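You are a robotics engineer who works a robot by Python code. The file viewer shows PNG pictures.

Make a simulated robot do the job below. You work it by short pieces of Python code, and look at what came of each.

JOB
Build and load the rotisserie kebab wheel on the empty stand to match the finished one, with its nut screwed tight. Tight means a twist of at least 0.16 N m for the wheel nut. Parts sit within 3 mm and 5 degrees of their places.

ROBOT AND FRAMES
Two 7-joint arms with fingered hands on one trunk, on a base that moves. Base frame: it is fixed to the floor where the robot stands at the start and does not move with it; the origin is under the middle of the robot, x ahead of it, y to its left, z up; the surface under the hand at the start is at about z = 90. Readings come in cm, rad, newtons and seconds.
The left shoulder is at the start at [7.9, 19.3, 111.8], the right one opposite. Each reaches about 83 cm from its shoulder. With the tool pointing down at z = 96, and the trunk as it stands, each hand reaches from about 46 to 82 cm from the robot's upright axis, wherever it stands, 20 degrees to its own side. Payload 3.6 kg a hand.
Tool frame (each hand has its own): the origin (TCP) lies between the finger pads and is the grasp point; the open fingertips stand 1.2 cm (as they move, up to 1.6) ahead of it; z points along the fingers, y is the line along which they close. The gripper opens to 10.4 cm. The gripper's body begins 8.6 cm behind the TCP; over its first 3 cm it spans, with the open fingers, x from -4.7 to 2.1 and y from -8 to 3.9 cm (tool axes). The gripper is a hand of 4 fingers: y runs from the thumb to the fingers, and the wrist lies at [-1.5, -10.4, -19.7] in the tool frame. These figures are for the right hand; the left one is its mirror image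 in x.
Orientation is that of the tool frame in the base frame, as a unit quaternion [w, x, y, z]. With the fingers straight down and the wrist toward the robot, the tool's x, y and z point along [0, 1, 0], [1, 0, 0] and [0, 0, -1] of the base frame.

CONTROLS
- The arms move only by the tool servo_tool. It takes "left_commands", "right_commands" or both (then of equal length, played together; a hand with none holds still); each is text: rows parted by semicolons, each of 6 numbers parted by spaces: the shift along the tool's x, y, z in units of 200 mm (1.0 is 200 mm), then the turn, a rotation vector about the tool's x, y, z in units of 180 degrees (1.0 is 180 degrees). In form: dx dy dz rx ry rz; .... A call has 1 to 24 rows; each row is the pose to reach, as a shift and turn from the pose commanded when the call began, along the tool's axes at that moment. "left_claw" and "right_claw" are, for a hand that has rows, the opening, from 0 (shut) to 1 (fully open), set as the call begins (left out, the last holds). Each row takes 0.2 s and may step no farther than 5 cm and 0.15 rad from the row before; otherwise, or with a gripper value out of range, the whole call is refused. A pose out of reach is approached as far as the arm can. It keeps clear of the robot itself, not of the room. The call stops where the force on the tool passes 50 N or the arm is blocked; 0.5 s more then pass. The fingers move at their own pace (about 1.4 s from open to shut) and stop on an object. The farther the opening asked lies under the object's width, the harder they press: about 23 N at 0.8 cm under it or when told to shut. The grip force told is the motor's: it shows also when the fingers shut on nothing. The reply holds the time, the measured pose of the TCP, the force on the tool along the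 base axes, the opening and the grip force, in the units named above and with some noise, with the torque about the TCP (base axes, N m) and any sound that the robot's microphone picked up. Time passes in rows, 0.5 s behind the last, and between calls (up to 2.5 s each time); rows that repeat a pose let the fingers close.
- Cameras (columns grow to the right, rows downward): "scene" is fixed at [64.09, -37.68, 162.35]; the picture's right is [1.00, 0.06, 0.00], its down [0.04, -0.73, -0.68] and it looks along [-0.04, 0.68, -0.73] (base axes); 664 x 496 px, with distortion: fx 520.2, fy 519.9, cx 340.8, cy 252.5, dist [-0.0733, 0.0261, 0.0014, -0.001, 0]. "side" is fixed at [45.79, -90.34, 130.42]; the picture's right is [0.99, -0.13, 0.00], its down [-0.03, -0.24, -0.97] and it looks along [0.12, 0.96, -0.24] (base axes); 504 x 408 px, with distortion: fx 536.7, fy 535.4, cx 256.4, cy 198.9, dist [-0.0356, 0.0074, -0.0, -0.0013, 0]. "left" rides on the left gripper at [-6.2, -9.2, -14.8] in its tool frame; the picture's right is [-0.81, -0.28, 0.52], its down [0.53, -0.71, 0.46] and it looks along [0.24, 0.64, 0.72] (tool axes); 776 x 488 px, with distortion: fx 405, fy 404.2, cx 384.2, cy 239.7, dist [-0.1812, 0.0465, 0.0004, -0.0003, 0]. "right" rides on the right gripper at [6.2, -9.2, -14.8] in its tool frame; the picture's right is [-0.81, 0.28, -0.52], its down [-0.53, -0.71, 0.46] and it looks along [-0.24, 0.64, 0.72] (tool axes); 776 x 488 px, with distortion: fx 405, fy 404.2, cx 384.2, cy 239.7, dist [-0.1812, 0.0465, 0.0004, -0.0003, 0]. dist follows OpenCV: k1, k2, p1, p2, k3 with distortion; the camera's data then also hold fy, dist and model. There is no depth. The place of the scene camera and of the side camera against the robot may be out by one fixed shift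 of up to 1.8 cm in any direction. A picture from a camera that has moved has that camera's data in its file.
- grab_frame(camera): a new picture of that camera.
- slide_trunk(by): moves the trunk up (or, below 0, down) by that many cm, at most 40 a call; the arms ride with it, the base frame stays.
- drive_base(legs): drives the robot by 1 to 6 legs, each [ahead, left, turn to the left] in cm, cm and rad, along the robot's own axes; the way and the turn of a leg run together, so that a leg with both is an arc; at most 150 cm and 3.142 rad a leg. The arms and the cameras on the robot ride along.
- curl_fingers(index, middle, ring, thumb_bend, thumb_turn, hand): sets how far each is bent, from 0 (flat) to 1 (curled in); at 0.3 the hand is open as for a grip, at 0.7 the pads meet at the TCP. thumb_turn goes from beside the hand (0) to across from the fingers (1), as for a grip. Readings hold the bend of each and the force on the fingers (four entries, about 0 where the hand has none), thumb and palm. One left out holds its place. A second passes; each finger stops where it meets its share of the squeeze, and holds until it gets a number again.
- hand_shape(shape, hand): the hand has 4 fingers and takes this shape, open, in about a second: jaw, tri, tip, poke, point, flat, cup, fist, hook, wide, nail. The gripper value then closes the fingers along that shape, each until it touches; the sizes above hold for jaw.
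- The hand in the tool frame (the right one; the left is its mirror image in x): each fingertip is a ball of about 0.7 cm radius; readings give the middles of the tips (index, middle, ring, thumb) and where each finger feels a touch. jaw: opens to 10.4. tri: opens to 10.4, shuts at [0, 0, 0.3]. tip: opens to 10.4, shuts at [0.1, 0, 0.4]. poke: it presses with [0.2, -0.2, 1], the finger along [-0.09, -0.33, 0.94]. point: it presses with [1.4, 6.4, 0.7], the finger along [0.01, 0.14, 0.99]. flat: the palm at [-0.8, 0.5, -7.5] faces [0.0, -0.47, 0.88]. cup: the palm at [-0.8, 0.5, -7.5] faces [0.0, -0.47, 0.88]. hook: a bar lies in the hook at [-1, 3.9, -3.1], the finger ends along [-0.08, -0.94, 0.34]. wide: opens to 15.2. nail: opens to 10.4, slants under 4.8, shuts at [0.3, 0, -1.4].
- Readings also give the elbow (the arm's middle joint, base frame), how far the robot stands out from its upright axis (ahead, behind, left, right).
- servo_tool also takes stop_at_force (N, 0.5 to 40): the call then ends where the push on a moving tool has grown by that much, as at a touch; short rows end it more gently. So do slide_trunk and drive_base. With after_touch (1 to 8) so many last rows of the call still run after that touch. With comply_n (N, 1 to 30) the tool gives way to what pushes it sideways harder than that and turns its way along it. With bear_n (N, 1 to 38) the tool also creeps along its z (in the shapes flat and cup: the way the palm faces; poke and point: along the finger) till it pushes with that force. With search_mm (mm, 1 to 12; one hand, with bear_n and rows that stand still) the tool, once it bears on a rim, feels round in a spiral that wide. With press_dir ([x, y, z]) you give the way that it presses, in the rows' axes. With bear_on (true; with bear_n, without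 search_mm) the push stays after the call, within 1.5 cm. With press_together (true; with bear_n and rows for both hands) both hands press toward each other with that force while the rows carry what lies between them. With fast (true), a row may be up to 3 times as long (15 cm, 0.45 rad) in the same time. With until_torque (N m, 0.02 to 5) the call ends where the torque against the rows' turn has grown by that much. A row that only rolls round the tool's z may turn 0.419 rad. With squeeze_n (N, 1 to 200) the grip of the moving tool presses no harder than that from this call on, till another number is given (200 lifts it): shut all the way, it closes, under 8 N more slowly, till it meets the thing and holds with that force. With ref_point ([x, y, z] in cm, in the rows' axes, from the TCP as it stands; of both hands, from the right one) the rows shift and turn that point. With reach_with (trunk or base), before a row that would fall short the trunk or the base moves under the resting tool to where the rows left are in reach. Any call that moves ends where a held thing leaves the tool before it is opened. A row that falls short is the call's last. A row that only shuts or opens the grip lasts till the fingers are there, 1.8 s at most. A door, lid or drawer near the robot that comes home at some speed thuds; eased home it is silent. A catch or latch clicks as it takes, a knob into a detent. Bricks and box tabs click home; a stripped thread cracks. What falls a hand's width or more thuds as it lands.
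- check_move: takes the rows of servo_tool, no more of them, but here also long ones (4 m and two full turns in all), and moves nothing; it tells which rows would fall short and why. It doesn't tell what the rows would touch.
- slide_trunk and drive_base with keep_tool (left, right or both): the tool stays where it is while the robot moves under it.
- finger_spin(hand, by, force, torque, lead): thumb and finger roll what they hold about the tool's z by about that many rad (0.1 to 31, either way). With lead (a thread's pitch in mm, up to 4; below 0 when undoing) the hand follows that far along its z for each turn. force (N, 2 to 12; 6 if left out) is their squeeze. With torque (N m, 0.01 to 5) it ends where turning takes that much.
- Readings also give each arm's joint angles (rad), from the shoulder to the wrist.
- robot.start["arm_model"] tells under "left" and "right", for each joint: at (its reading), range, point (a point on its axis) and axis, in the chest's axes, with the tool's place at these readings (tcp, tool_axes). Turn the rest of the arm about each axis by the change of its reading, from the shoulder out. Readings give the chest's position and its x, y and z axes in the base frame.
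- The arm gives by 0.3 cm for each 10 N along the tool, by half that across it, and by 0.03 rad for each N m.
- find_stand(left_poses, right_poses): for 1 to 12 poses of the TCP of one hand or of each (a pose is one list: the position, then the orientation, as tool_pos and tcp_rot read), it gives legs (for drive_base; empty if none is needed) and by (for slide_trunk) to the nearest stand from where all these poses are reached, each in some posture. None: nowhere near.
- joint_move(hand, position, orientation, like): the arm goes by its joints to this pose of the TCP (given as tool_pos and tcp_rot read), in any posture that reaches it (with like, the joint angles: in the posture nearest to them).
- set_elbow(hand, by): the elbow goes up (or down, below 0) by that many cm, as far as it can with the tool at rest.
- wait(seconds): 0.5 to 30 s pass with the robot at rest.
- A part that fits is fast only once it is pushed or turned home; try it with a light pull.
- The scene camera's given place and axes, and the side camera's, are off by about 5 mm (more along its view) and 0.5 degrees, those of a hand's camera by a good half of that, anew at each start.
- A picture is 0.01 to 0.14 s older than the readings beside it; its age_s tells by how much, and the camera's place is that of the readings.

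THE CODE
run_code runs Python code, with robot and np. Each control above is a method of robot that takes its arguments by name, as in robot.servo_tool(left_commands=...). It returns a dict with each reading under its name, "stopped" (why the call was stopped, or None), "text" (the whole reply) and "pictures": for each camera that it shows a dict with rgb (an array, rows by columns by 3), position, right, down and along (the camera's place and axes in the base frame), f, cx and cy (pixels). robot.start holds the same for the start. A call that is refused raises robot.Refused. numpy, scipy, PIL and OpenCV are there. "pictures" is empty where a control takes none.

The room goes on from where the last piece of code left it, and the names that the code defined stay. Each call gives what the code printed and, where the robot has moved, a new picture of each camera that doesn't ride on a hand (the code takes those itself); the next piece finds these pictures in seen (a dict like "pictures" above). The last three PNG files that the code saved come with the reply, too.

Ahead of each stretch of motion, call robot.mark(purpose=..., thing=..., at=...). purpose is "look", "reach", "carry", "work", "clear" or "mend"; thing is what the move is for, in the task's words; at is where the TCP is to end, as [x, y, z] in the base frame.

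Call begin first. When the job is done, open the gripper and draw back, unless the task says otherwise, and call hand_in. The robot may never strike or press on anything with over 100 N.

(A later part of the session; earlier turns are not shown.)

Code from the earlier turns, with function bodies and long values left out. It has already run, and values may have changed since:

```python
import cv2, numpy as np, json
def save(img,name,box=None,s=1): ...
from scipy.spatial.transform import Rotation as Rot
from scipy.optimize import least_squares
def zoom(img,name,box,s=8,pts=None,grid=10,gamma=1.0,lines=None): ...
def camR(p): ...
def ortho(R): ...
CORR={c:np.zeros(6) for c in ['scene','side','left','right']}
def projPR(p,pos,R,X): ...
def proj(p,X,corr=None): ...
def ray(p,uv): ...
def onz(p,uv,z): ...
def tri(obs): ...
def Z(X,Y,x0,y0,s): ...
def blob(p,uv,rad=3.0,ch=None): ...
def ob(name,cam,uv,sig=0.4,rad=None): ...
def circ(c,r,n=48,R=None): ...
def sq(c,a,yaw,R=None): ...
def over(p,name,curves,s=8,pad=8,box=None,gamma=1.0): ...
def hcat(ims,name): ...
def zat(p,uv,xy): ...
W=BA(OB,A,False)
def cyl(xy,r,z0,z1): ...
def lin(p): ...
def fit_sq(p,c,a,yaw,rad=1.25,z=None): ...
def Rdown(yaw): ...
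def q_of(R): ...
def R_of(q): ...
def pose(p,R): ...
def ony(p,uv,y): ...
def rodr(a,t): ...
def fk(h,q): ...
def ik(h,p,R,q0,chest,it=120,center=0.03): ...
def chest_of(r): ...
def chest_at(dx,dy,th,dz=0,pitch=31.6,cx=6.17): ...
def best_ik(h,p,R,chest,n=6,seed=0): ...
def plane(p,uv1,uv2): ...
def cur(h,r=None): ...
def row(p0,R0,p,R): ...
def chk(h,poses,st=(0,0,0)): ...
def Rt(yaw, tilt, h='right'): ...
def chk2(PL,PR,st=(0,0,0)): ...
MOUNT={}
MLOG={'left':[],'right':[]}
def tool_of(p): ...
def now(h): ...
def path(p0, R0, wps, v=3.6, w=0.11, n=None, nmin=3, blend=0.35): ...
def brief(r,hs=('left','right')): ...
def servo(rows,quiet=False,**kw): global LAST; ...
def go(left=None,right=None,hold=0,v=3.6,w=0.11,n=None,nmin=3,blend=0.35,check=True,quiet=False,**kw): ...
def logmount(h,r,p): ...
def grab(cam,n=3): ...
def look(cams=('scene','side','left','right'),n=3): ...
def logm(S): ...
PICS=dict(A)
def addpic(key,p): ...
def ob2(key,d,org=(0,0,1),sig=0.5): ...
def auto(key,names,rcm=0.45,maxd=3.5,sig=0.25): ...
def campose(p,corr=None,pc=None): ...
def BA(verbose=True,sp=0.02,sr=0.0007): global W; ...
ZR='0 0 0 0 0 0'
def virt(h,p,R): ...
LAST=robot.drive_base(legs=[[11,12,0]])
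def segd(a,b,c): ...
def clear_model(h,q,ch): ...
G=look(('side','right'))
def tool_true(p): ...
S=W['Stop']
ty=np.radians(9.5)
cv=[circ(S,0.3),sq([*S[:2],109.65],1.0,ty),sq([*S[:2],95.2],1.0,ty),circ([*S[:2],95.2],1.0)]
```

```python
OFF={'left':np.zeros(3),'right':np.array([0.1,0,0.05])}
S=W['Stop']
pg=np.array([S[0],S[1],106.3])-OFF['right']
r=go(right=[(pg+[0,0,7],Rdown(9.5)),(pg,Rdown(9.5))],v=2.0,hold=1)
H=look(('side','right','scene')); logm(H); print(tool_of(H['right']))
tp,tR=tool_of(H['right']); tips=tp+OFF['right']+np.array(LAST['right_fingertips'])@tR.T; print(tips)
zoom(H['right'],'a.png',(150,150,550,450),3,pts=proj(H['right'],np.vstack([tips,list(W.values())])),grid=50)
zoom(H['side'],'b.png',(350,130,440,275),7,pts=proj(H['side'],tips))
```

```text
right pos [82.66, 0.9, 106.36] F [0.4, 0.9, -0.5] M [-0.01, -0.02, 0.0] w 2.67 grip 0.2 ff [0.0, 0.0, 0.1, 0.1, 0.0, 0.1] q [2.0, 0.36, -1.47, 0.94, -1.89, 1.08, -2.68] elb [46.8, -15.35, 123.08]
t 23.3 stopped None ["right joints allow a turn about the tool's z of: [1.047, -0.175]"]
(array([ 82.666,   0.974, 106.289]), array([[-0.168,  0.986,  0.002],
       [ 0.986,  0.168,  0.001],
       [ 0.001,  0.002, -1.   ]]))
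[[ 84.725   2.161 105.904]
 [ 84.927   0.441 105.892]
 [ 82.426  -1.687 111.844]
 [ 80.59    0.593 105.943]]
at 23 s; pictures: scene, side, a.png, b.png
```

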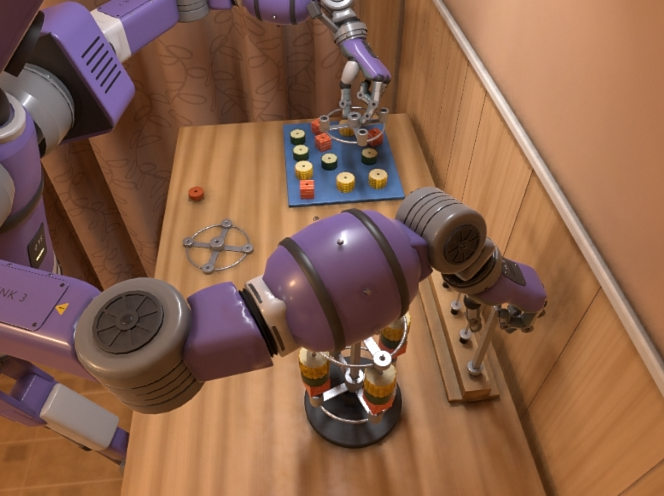

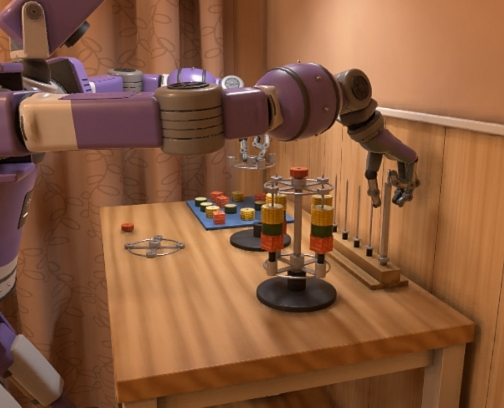

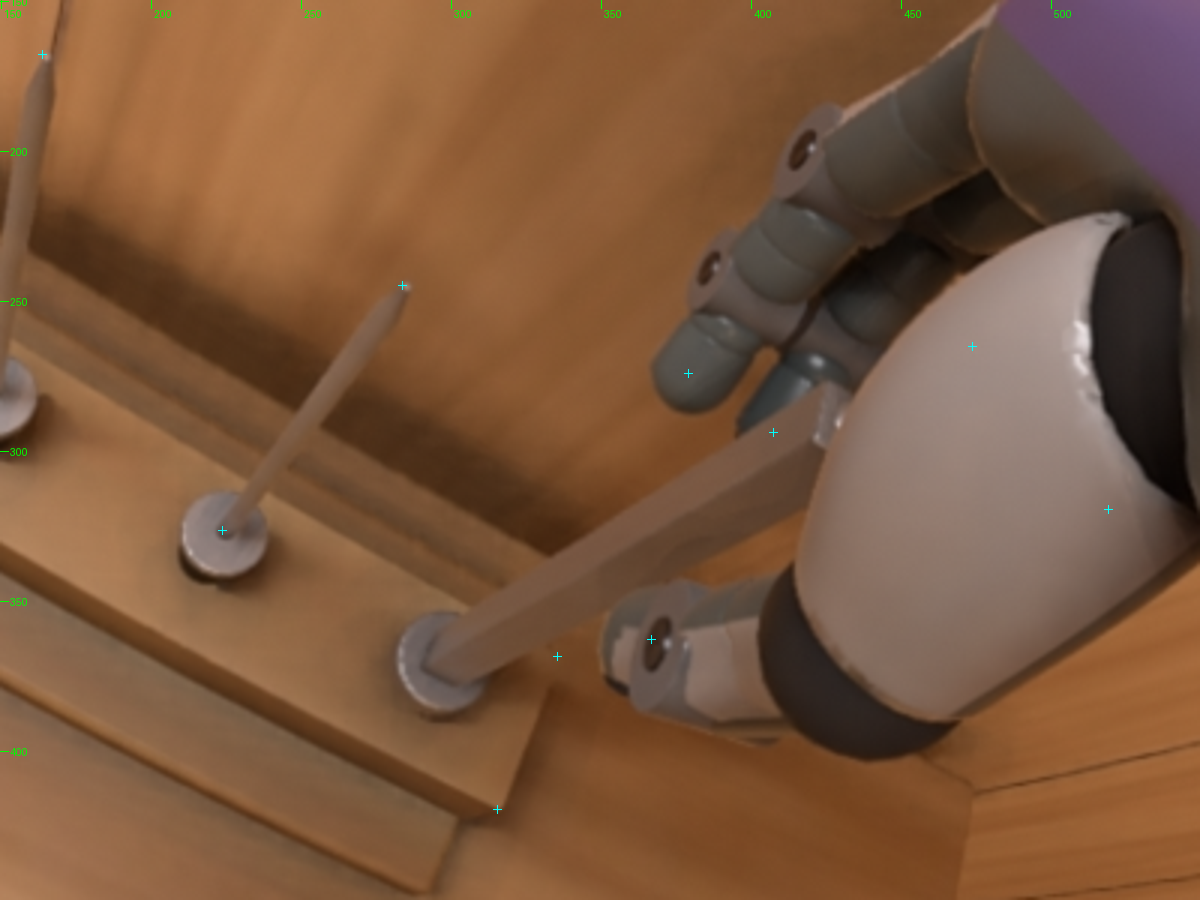

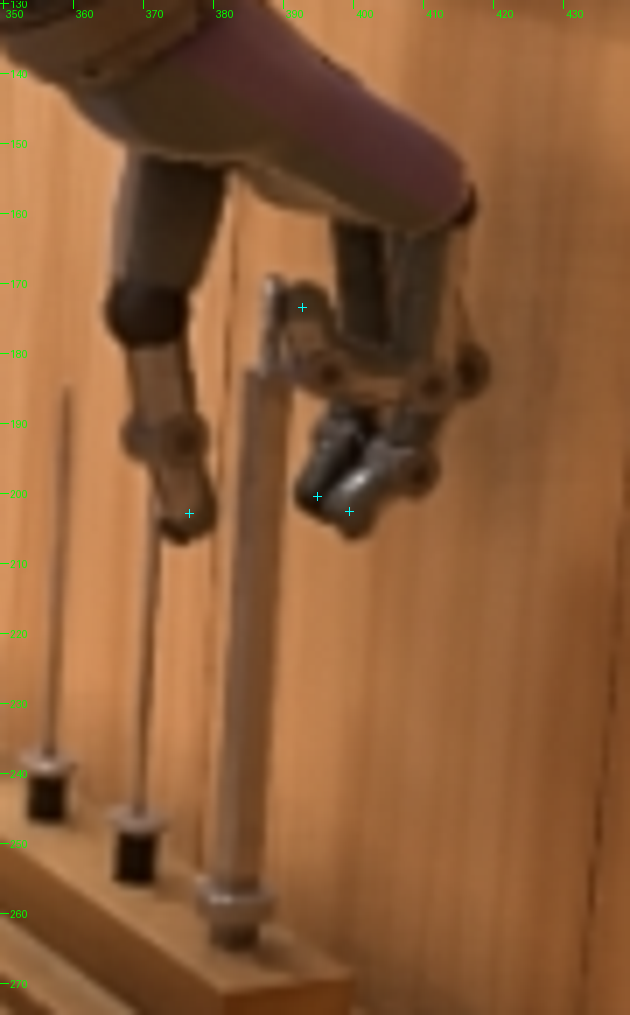

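```python
robot.mark(purpose='carry',thing='square shaft',at=[62.85,28,106.8])
r=servo({'right':[ZR,ZR]},right_claw=0.0,squeeze_n=16)
print(LAST['right_fingertips'],LAST.get('right_touch'))
H1=look(('right',))
p,R=now('right')
r=go(right=[(p+[0,0,5.5],R)],v=1.5)
print(LAST['right_fingertips'],LAST.get('right_touch'))
H2=look(('side','right','scene')); logm(H2)
hcat([zoom(H1['right'],None,(230,210,480,430),3,grid=50),zoom(H2['right'],None,(230,210,480,430),3,grid=50)],'a.png')
zoom(H2['side'],'b.png',(350,110,440,275),7)
```

```text
right pos [82.62, 0.9, 106.36] F [-0.3, 0.4, 0.3] M [0.03, -0.05, -0.01] w 0.4 grip 11.2 ff [6.2, 4.1, 0.1, 0.0, 6.5, 0.0] q [2.0, 0.37, -1.47, 0.94, -1.89, 1.08, -2.68] elb [46.8, -15.35, 123.08]
t 25.0 stopped None ["right joints allow a turn about the tool's z of: [1.047, -0.175]"]
[[0.83, 0.8, 0.33], [-0.92, 0.19, 0.11], [-2.47, -0.7, -5.8], [0.08, -0.55, 0.14]] [[0.65, 0.89, 0.88], [-0.3, 0.72, -0.17], None, [0.16, 0.06, 0.13]]
right pos [82.77, 0.99, 111.71] F [-0.7, -0.1, -0.7] M [0.02, 0.03, 0.03] w 0.01 grip 15.6 ff [13.8, 7.0, 0.0, 0.1, 12.2, 0.1] q [2.09, 0.32, -1.44, 0.86, -1.84, 1.18, -2.74] elb [47.26, -14.38, 126.19]
t 26.9 stopped None ["right joints allow a turn about the tool's z of: [0.873, -0.175]"]
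[[0.74, 0.67, 0.42], [-1.0, 0.04, 0.16], [-2.56, -0.37, -6.6], [-0.07, -0.49, 0.08]] [[0.59, 0.94, 0.88], [-0.45, 0.14, 0.06], None, [-0.01, 0.11, 0.16]]
at 27 s; pictures: scene, side, a.png, b.png
```

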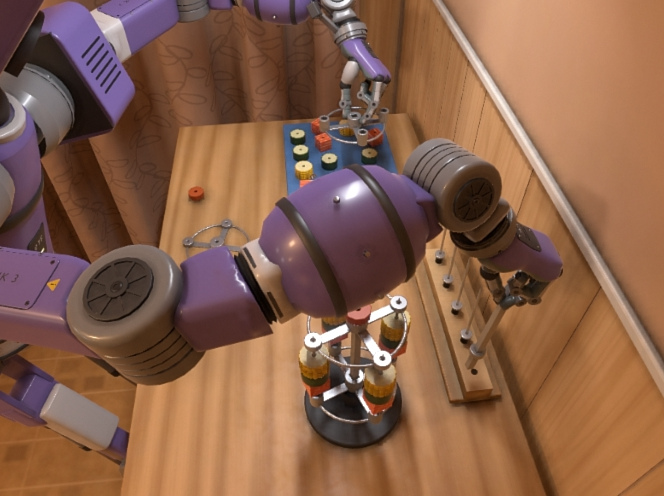

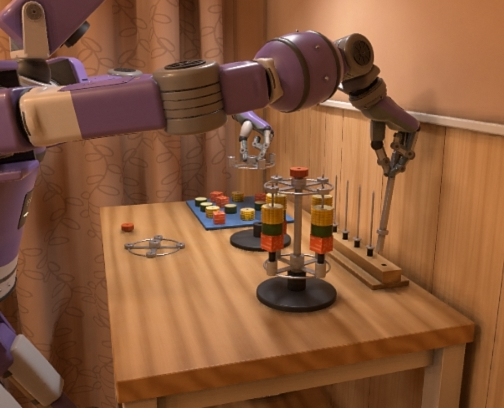

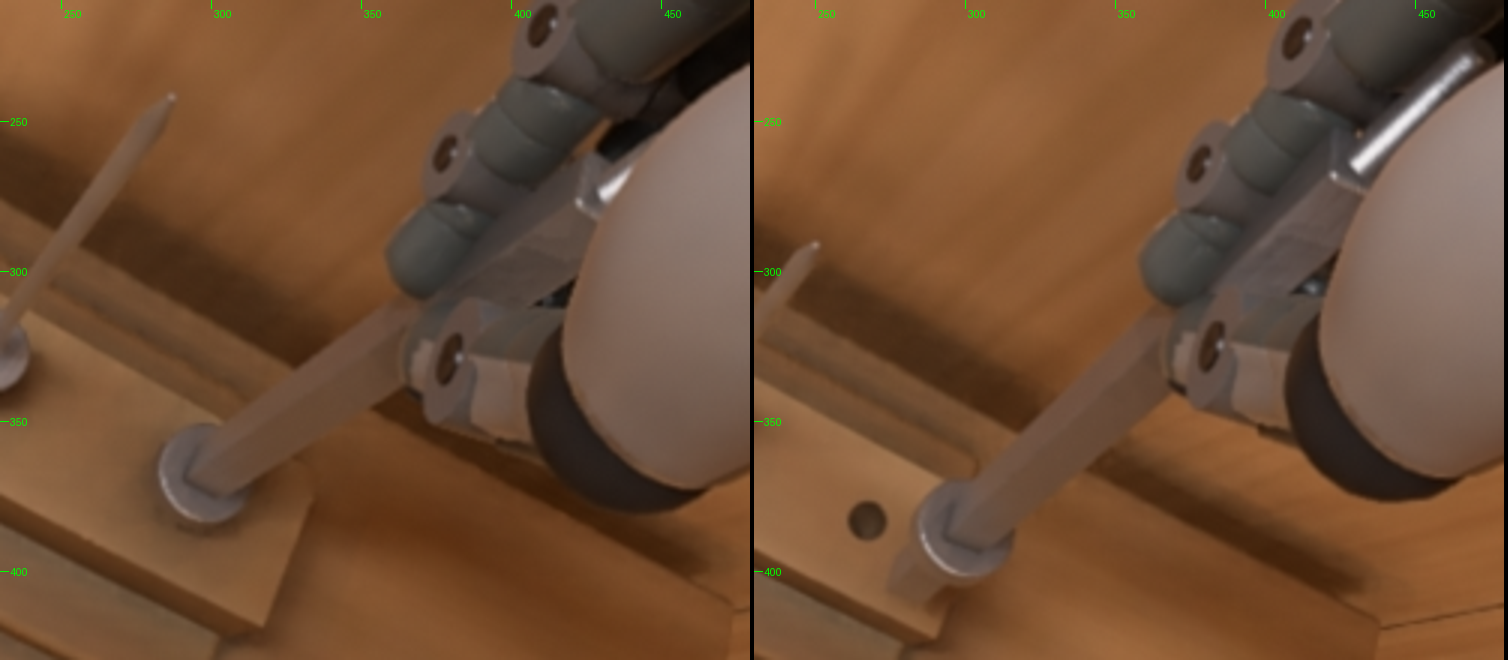

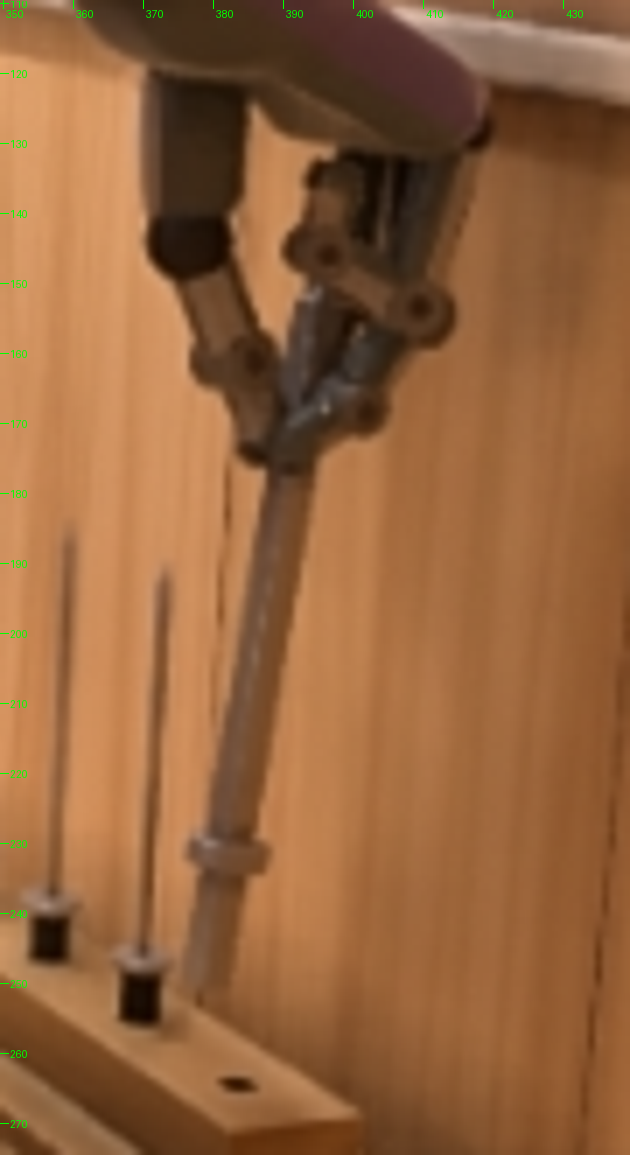

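```python
zoom(H2['right'],'a.png',(265,300,385,425),10)
zoom(H2['right'],'b.png',(400,210,490,290),10)
zoom(H2['scene'],'c.png',(455,280,535,385),10)
```

```text
at 27 s; pictures: a.png, b.png, c.png
```

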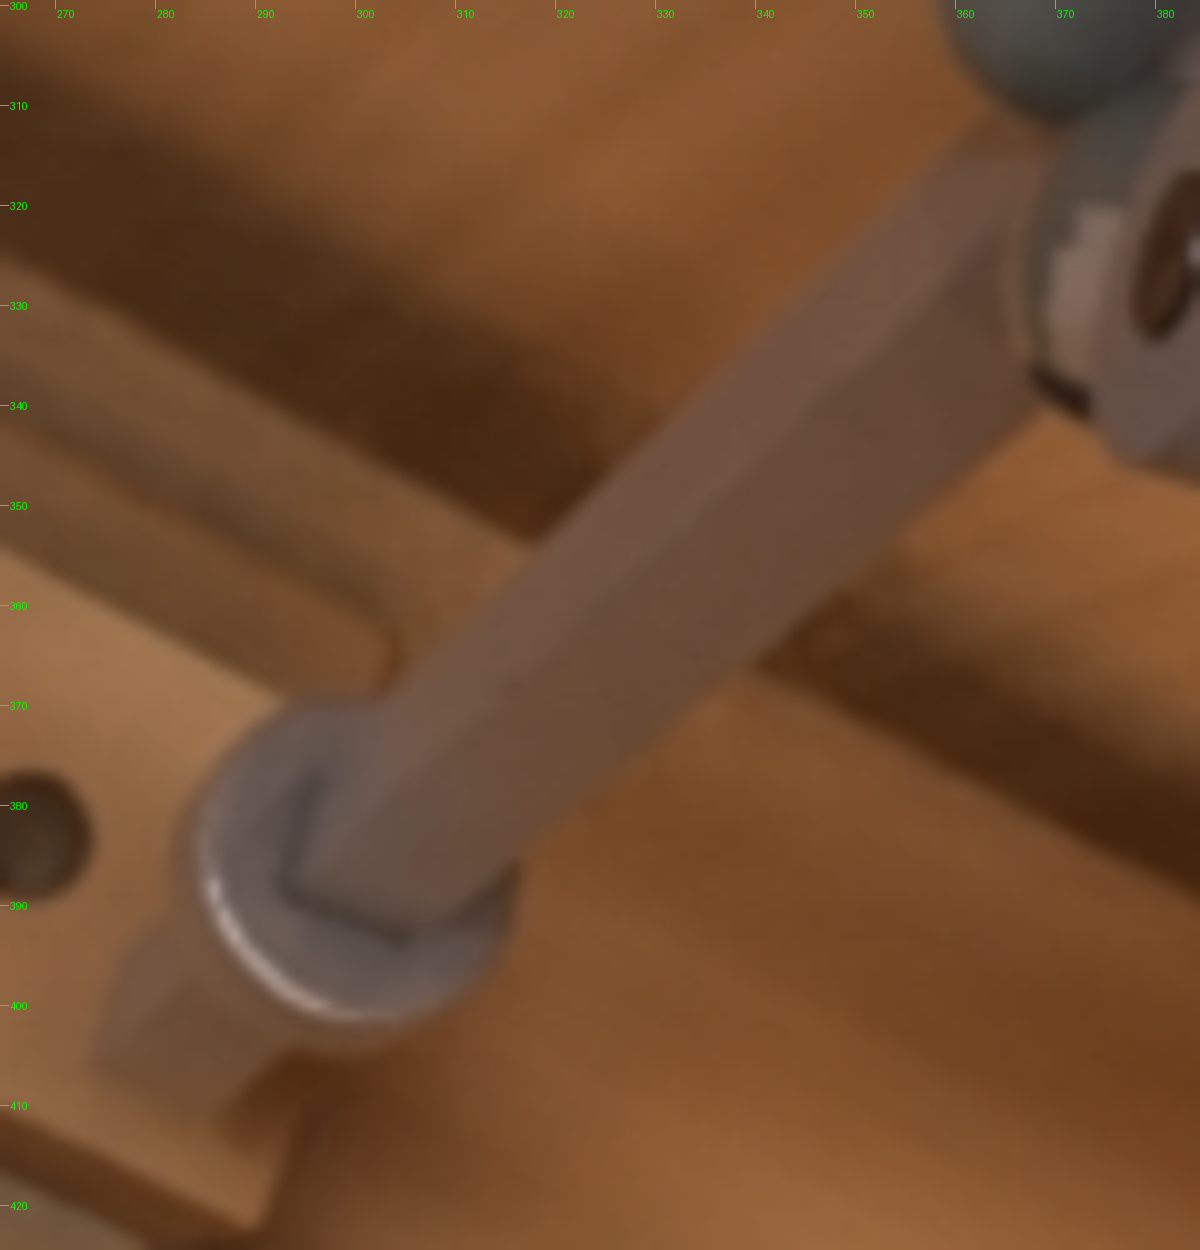

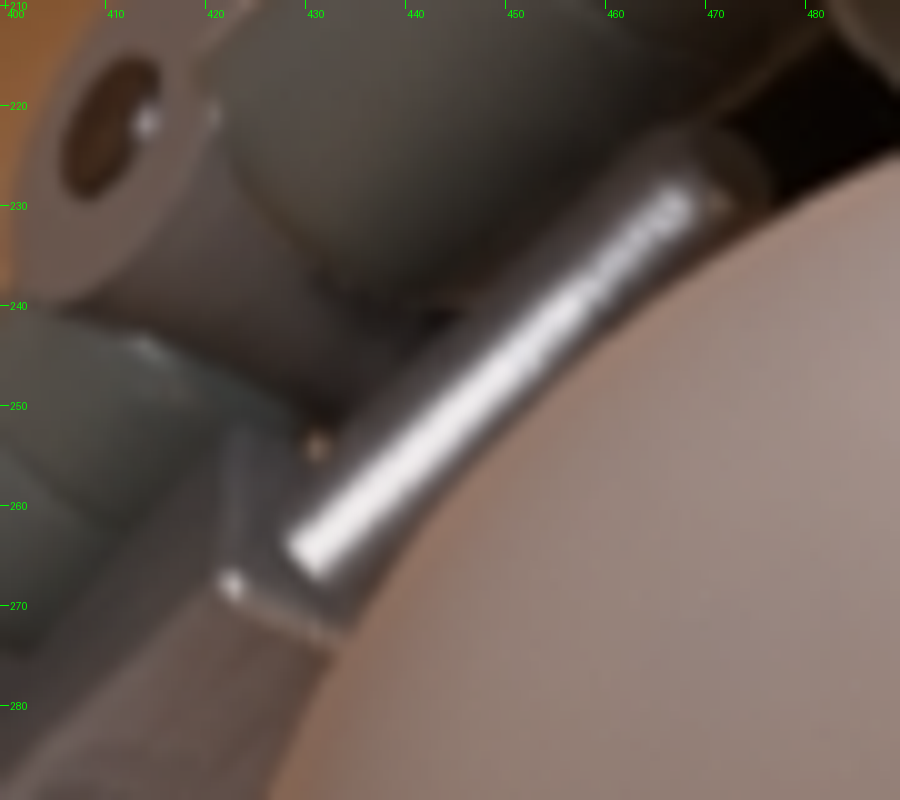

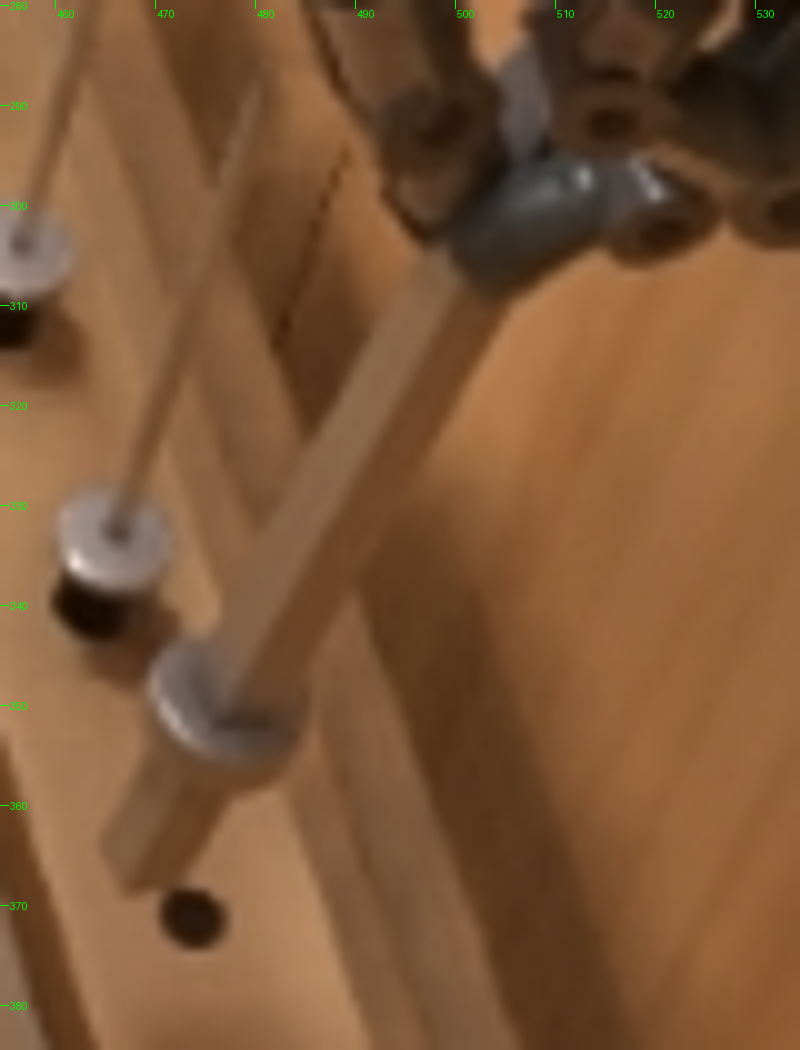

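```python
def fitpose(obs,p0,R0,extra=None,prior=None):
    # obs: (picture, model point or function of extras, pixel, sigma)
    ex=[] if extra is None else list(extra)
    def res(x):
        R=Rot.from_rotvec(x[3:6]).as_matrix()@R0; out=[]
        for p,m,uv,s in obs:
            m=m(x[6:]) if callable(m) else m
            out.append((proj(p,x[:3]+R@np.array(m,float))[0]-uv)/s)
        if prior is not None: out.append(prior(x))
        return np.concatenate(out)
    s=least_squares(res,np.r_[p0,0,0,0,ex],loss='soft_l1')
    cov=np.linalg.pinv(s.jac.T@s.jac)
    return s.x[:3],Rot.from_rotvec(s.x[3:6]).as_matrix()@R0,s.x[6:],s.fun,np.sqrt(np.diag(cov))
Rz=lambda d:Rot.from_euler('z',d,degrees=True).as_matrix()
def ang(R): return Rot.from_matrix(R).as_euler('zyx',degrees=True).round(2)
pr,ps,pd=H2['right'],H2['scene'],H2['side']; oa,ob_,oc=(265,300,10),(400,210,10),(455,280,10)
obs=[(pr,(-.5,.5,0),Z(288,888,*oa),.7),(pr,(-.5,-.5,0),Z(415,940,*oa),.7),(pr,(.5,.5,0),Z(315,768,*oa),1),(pr,(-.47,.47,14.45),Z(230,585,*ob_),.7),(pr,(.47,.47,14.45),Z(238,425,*ob_),1.2),(pr,(0,0,16.93),Z(725,178,*ob_),1.2),
 (pr,lambda e:(-.5,.5,-e[0]),Z(92,1062,*oa),.7),(pr,lambda e:(-.5,-.5,-e[0]),Z(205,1115,*oa),1),
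 (ps,lambda e:(-.5,-.5,-e[0]),Z(126,893,*oc),.6),(ps,lambda e:(-.5,.5,-e[0]),Z(103,840,*oc),.7),(ps,(-.5,-.5,0),Z(225,718,*oc),.6),
 (pd,(0,0,0),Z(229,843,350,110,7),.6),(pd,lambda e:(0,0,-e[0]),Z(205,990,350,110,7),.6)]
sp,sR,ex,f,sd=fitpose(obs,[82,1,100.7],Rz(9.5),[4.2]); print(sp,ang(sR),ex,f.round(1),sd)
tp,tR=tool_of(pr); HS=(tR.T@(sp-tp),tR.T@sR); print(HS)
def shaft_curves(p,R,L):
    T=lambda c:c@R.T+p
    cv=[T(sq([0,0,z],1.0,0)) for z in (-L,0,14.45)]+[T(circ([0,0,0],1.1)),T(circ([0,0,16.93],.27))]
    cv+=[T(np.array([[a,b,-L],[a,b,14.45]])) for a in(-.5,.5) for b in(-.5,.5)]
    return cv
hcat([over(pr,None,shaft_curves(sp,sR,ex[0]),4),over(pd,None,shaft_curves(sp,sR,ex[0]),6)],'a.png')
```

```text
[ 81.867   0.203 100.876] [16.1   7.76 -4.89] [3.997] [-1.3  0.1  0.9  0.   0.2 -1.9 -0.1  0.2  0.2 -0.8  0.1  0.1 -0.5 -0.1  1.3 -0.8 -0.8  1.  -1.2  0.  -2.   2.3  0.2 -0.5  0.2 -0.8] [0.035 0.033 0.103 0.004 0.007 0.035 0.122]
(array([-0.634, -0.795, 10.932]), array([[ 0.102,  0.993,  0.057],
       [ 0.984, -0.11 ,  0.142],
       [ 0.147,  0.041, -0.988]]))
at 27 s; pictures: a.png
```

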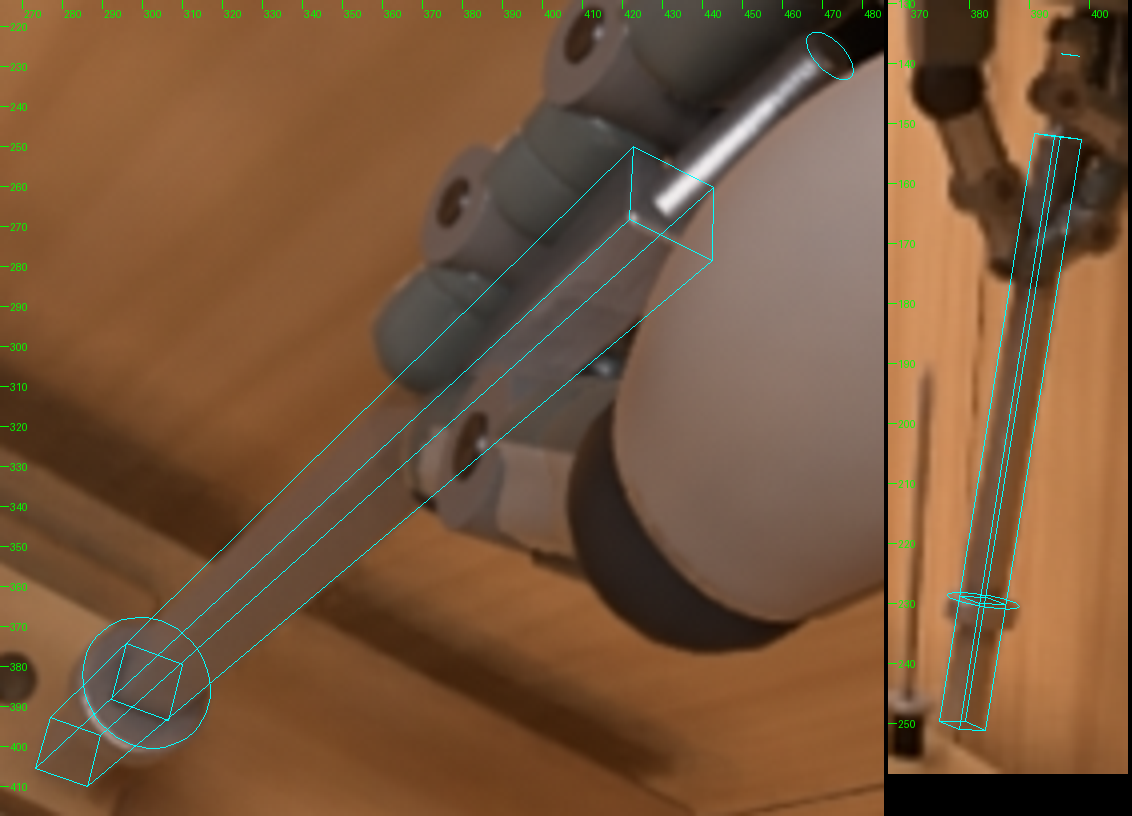

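```python
def tool_for(Hp,p,R):
    Rt_=R@Hp[1].T; return np.array(p,float)-Rt_@Hp[0],Rt_
st=W['stand']; syaw=17.7
wp=[tool_for(HS,[75.5,5,102],Rz(16)@Rot.from_euler('y',3,degrees=True).as_matrix()),tool_for(HS,[68,20,102.5],Rz(syaw)),tool_for(HS,[st[0],st[1],st[2]+4+1.8],Rz(syaw))]
print([w[0] for w in wp])
r=go(right=wp,v=2.6,hold=1)
print(LAST['right_fingertips'])
I=look(); logm(I)
tp,tR=tool_of(I['right']); sp,sR=tp+tR@HS[0],tR@HS[1]; print(sp,ang(sR))
hole=[sq(st,1.13,np.radians(syaw)),circ(st,1.6)]
cv=shaft_curves(sp,sR,4.0)[:2]+hole
hcat([over(I['right'],None,cv,9,pad=14),over(I['left'],None,cv,8,pad=14)],'a.png')
zoom(I['left'],'b.png',(388,0,776,400),3,grid=50)
```

```text
[array([ 75.296,   5.037, 112.977]), array([ 67.248,  19.856, 113.453]), array([ 62.085,  27.838, 111.496])]
right pos [62.07, 27.69, 111.47] F [1.1, 1.0, -1.0] M [0.0, 0.02, -0.01] w 0.01 grip 15.9 ff [51.9, 45.6, 0.0, 0.1, 12.4, 0.1] q [2.13, 0.07, -1.5, 1.66, -2.18, 1.45, -1.7] elb [47.72, -6.31, 126.97]
t 30.5 stopped None ["right joints allow a turn about the tool's z of: [1.222, -0.873]"]
[[0.6, 0.89, 0.45], [-0.99, -0.2, 0.23], [-2.56, -0.37, -6.6], [0.04, -0.28, 0.1]]
[ 62.915  27.972 100.385] [17.59 -0.05  0.19]
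at 30 s; pictures: scene, side, a.png, b.png
```

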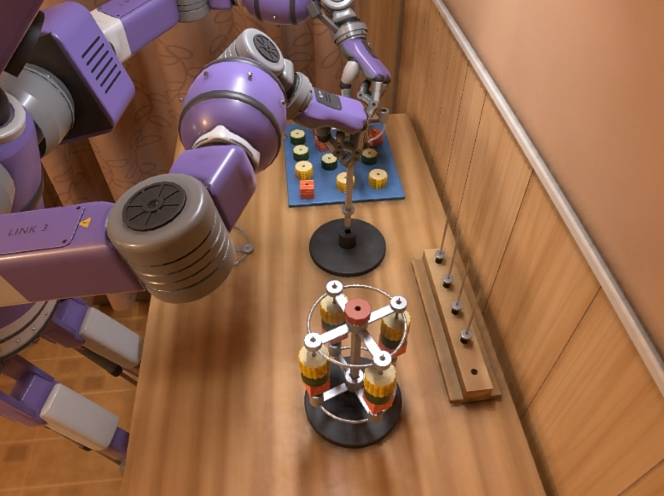

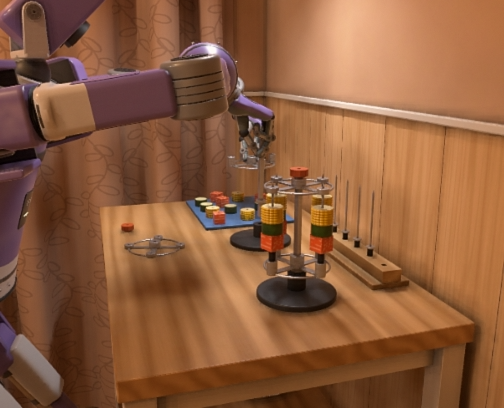

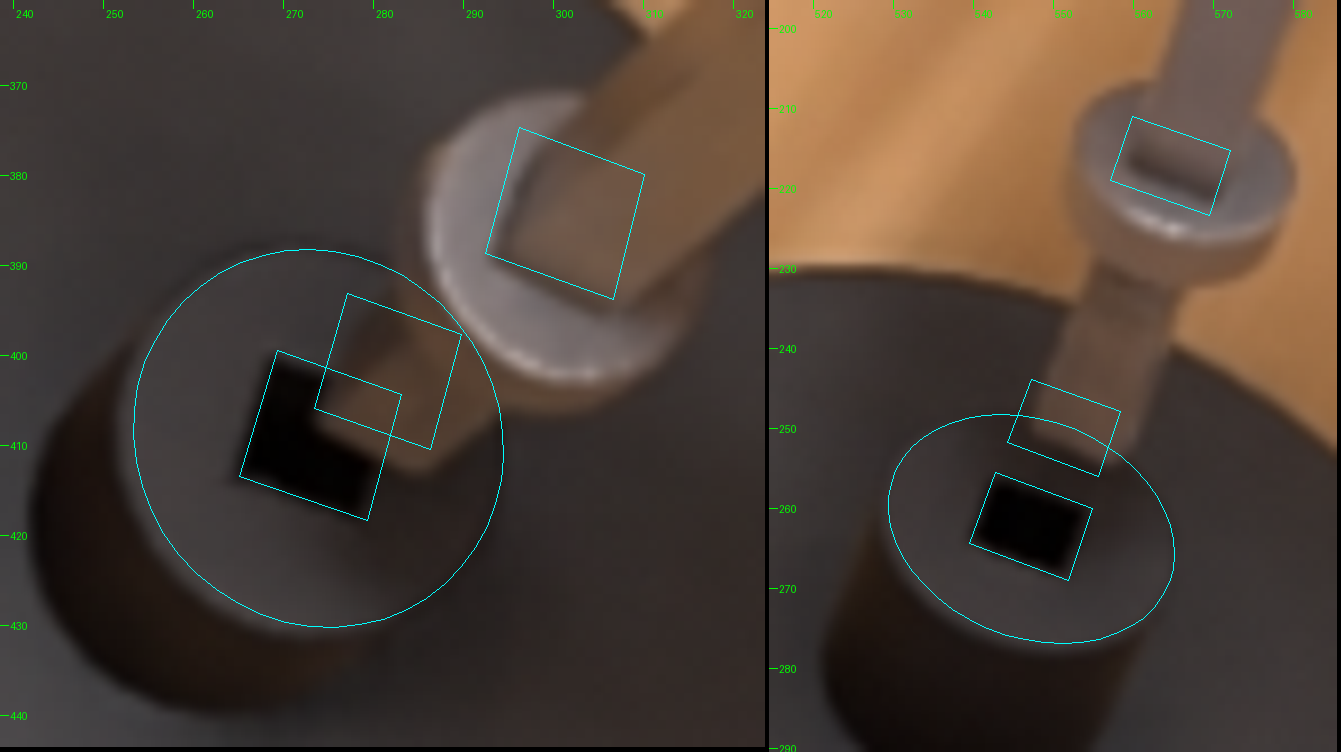

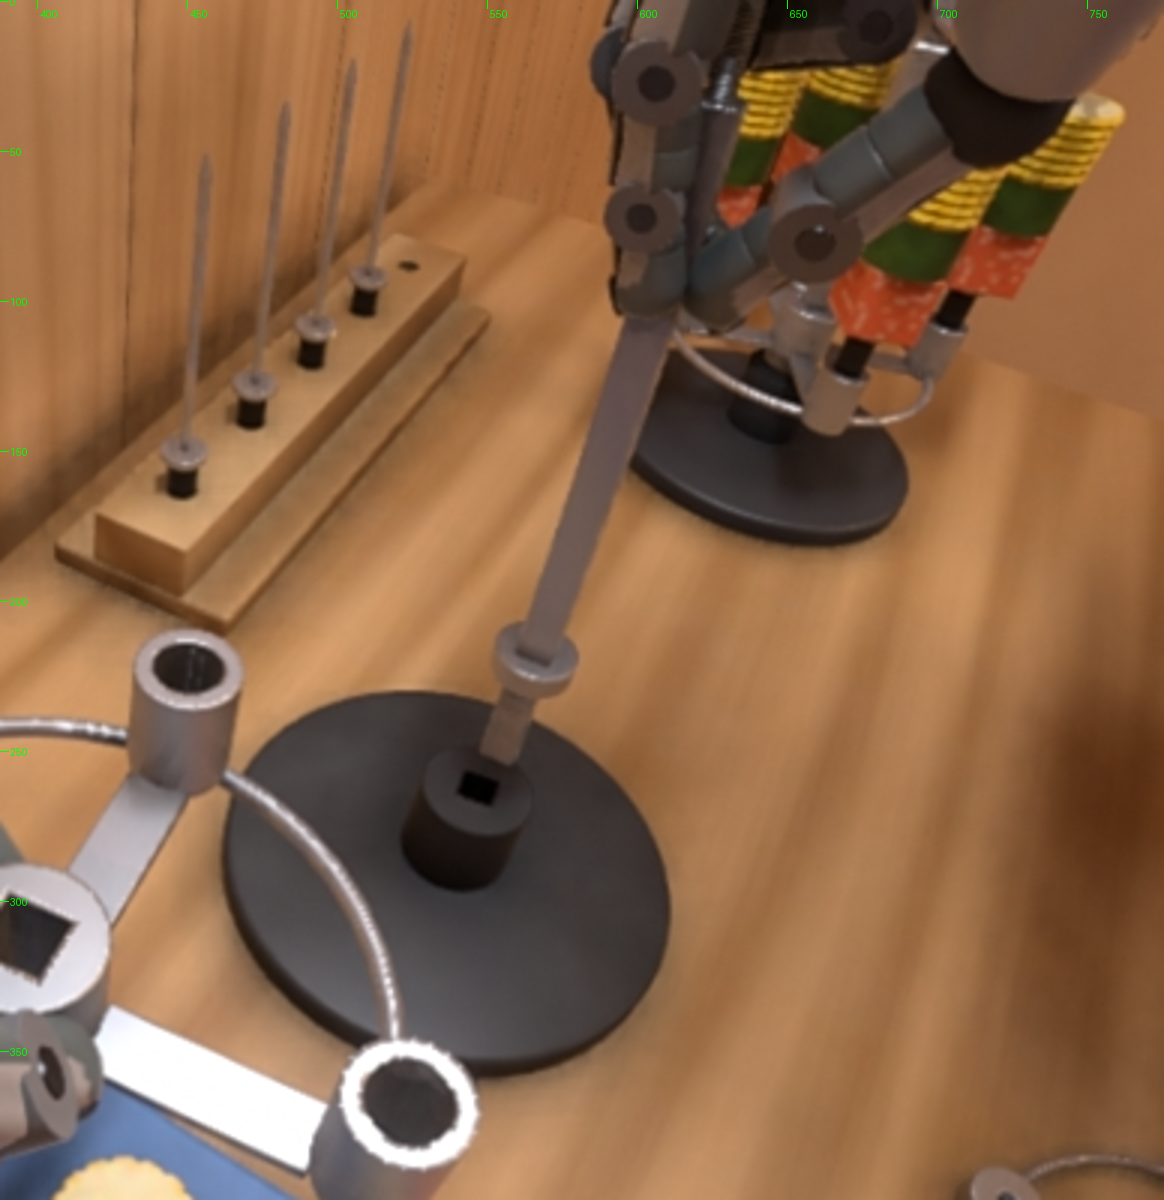

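```python
hcat([zoom(I['right'],None,(258,365,320,425),14,gamma=0.6),zoom(I['left'],None,(532,205,584,275),14,gamma=0.6)],'a.png')
hcat([zoom(I['right'],None,(400,210,490,290),8),zoom(I['left'],None,(605,5,650,60),12),zoom(I['scene'],None,(335,195,361,240),16,gamma=0.6)],'b.png')
print(fit_sq(I['left'],st,1.1,0.31))
```

```text
(array([62.909, 27.729]), np.float64(1.937399921349377), np.float64(20.7927760655359), np.float64(7.6495661477395815), np.float64(0.13246839584249445))
at 30 s; pictures: a.png, b.png
```

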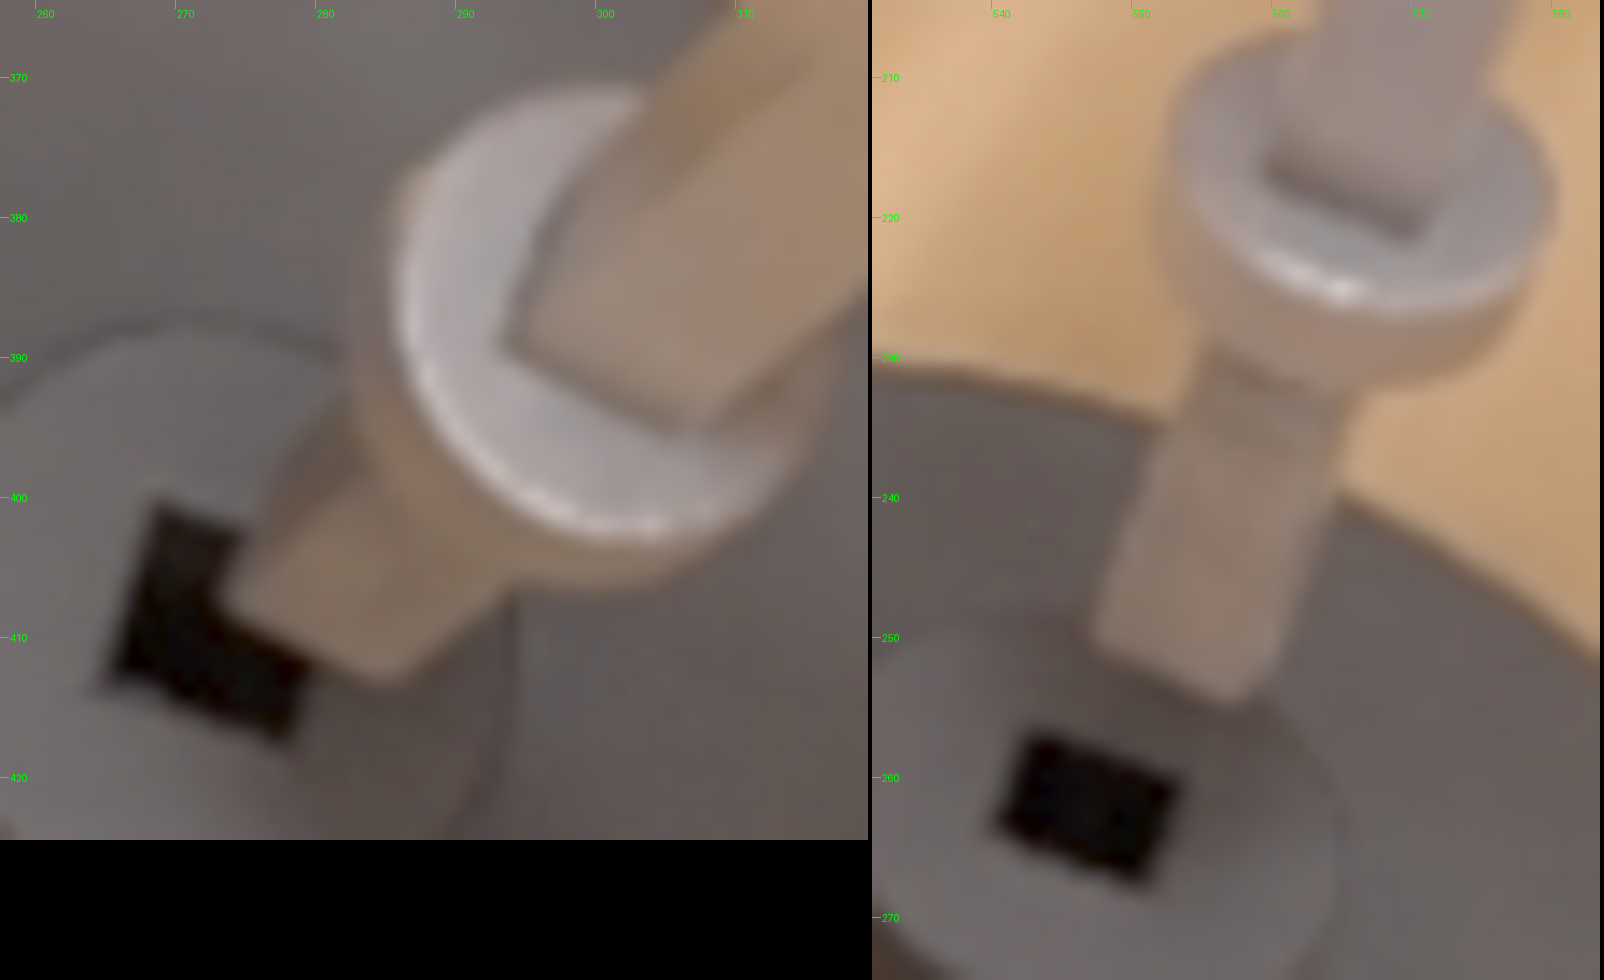

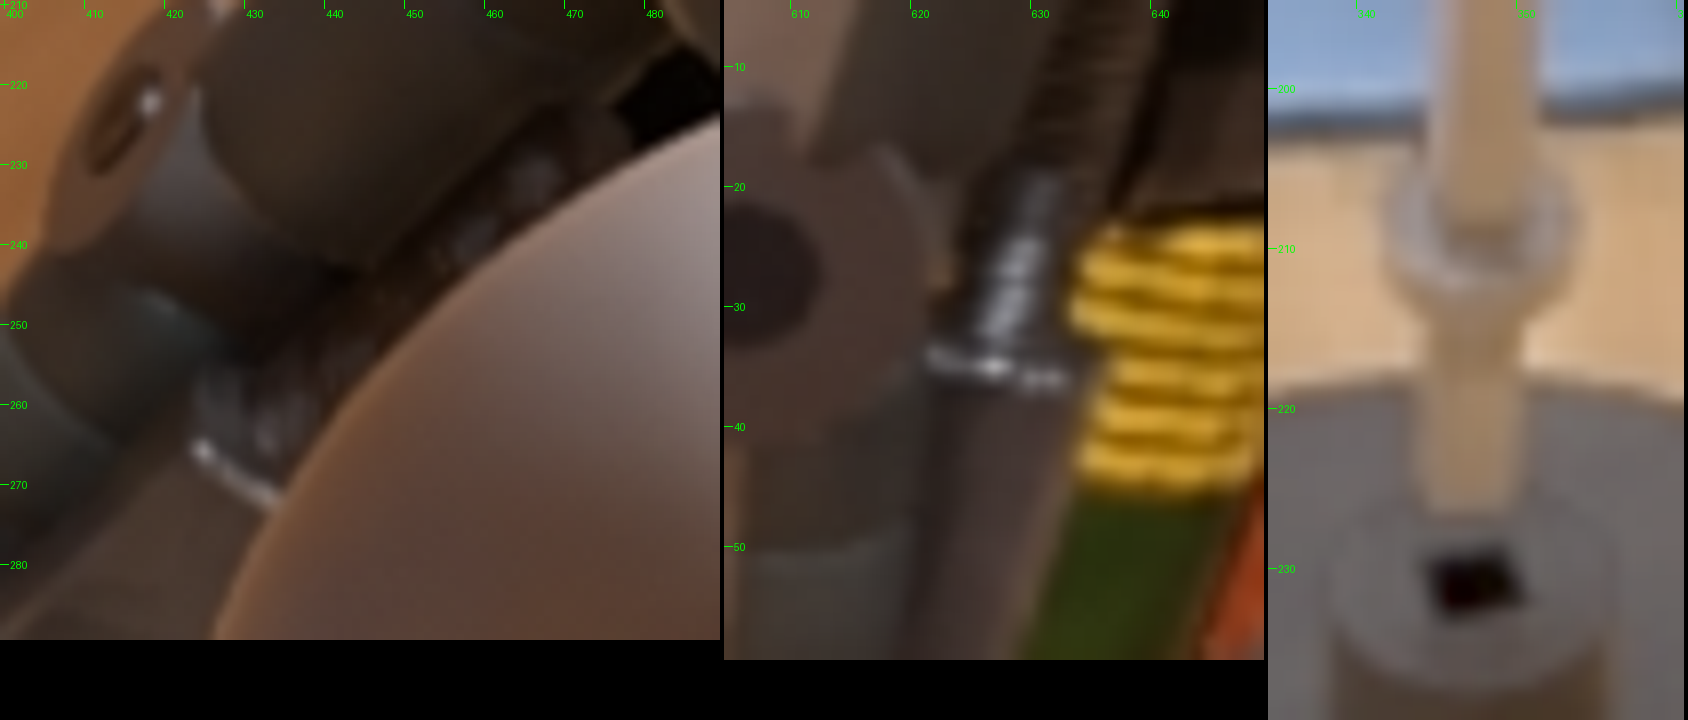

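```python
def align(p,pairs,sp=0.06,sr=0.003):
    # nudge this picture's pose so that known points fall on their pixels
    def res(x):
        pos,R=campose(p,None,x)
        return np.r_[np.concatenate([(projPR(p,pos,R,X)[0]-uv)/s for X,uv,s in pairs]),x[:3]/sp,x[3:]/sr]
    s=least_squares(res,np.zeros(6),loss='soft_l1',x_scale=[.05]*3+[.002]*3); p['pc']=s.x; return s.fun[:-6]
hc=lambda a,b:st+Rz(syaw)@np.array([a*.565,b*.565,0])
oR,oL=(258,365,14),(532-872/14,205,14); oS=(335-1268/16,195,16)
pr,pl,ps=I['right'],I['left'],I['scene']
print(align(pr,[(hc(1,1),Z(152,493,*oR),.4),(hc(-1,1),Z(98,688,*oR),.4),(hc(-1,-1),Z(295,750,*oR),.4)]))
print(align(pl,[(hc(1,-1),Z(1030,725,*oL),.4),(hc(-1,-1),Z(1192,773,*oL),.4),(hc(-1,1),Z(1152,890,*oL),.4),(hc(1,1),Z(985,828,*oL),.4)]))
print(proj(ps,st),Z(1474,583,*oS))
obs=[(pr,lambda e:(-.5,.5,-e[0]),Z(215,608,*oR),.4),(pr,lambda e:(-.5,-.5,-e[0]),Z(392,692,*oR),.5),(pr,(-.5,.5,0),Z(497,350,*oR),.6),(pr,(-.5,-.5,0),Z(685,437,*oR),.7),
(pl,lambda e:(.5,.5,-e[0]),Z(1088,648,*oL),.5),(pl,lambda e:(-.5,.5,-e[0]),Z(1245,712,*oL),.5),(pl,(.5,.5,0),Z(1260,178,*oL),.6),(pl,(-.5,.5,0),Z(1420,243,*oL),.6),
(pr,lambda e:(-.46,.46,e[1]),Z(202,450,400,210,8),1.),(pl,lambda e:(.44,.46,e[1]),Z(930,355,605-724/12,5,12),1.),(pl,lambda e:(-.44,.46,e[1]),Z(1068,380,605-724/12,5,12),1.),
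(ps,lambda e:(0,-.5,-e[0]),Z(1470,516,*oS),.5),(ps,(0,-.5,0),Z(1480,255,*oS),.6)]
sp,sR,ex,f,sd=fitpose(obs,sp,sR,[4.0,14.45]); print(sp,ang(sR),ex,f.round(1),sd)
tang=sp-sR[:,2]*ex[0]; print('tang-hole',tang-st)
```

```text
[ 0.515 -0.462 -0.259 -0.254 -0.079  0.846]
[-0.439 -3.112  0.94  -0.457  0.327  1.365 -0.684  0.847]
[[347.402 230.897]] [347.375 230.938]
[ 62.81   27.842 100.492] [12.47  1.28  0.07] [ 4.016 14.304] [-0.2  0.5 -0.2 -0.1 -0.5  0.4  0.3  0.7 -0.2 -0.4 -0.5 -0.1 -0.7 -0.4  0.7  0.  -0.2  0.2 -3.9 -1.4  0.8  0.4  0.5 -0.4  0.9 -0.6] [0.02  0.023 0.045 0.003 0.004 0.03  0.055 0.063]
tang-hole [-0.117 -0.134  1.733]
at 30 s; pictures: none, as the robot has not moved
```

```python
def moved(h,p_cur,R_cur,p_t,R_t):
    tp,tR=now(h); dR=R_t@R_cur.T
    return np.array(p_t)+dR@(tp-np.array(p_cur)),dR@tR
tp,tR=now('right'); HS=(tR.T@(sp-tp),tR.T@sR)
tgt=moved('right',sp,sR,st+[0,0,4.02+0.45],Rz(syaw))
r=go(right=[tgt],v=1.0,hold=1,squeeze_n=12)
I=look(('scene','left','right')); logm(I)
tp,tR=tool_of(I['right']); sp,sR=tp+tR@HS[0],tR@HS[1]; print(sp,ang(sR))
hcat([zoom(I['right'],None,(258,365,320,425),14,gamma=0.6),zoom(I['left'],None,(532,205,584,275),14,gamma=0.6)],'a.png')
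hcat([zoom(I['right'],None,(400,210,490,290),8),zoom(I['left'],None,(600,15,645,70),12),zoom(I['scene'],None,(335,195,361,240),16,gamma=0.6)],'b.png')
```

```text
right pos [61.96, 27.73, 110.18] F [-1.3, 0.1, -1.5] M [0.01, -0.03, 0.0] w 0.01 grip 12.3 ff [11.9, 7.1, 0.0, 0.1, 10.3, 0.0] q [2.1, 0.1, -1.52, 1.7, -2.22, 1.37, -1.75] elb [47.96, -7.38, 126.02]
t 31.8 stopped None ["right joints allow a turn about the tool's z of: [1.396, -0.873]"]
[62.88  27.758 99.334] [17.85 -0.06 -0.1 ]
at 32 s; pictures: scene, side, a.png, b.png
```

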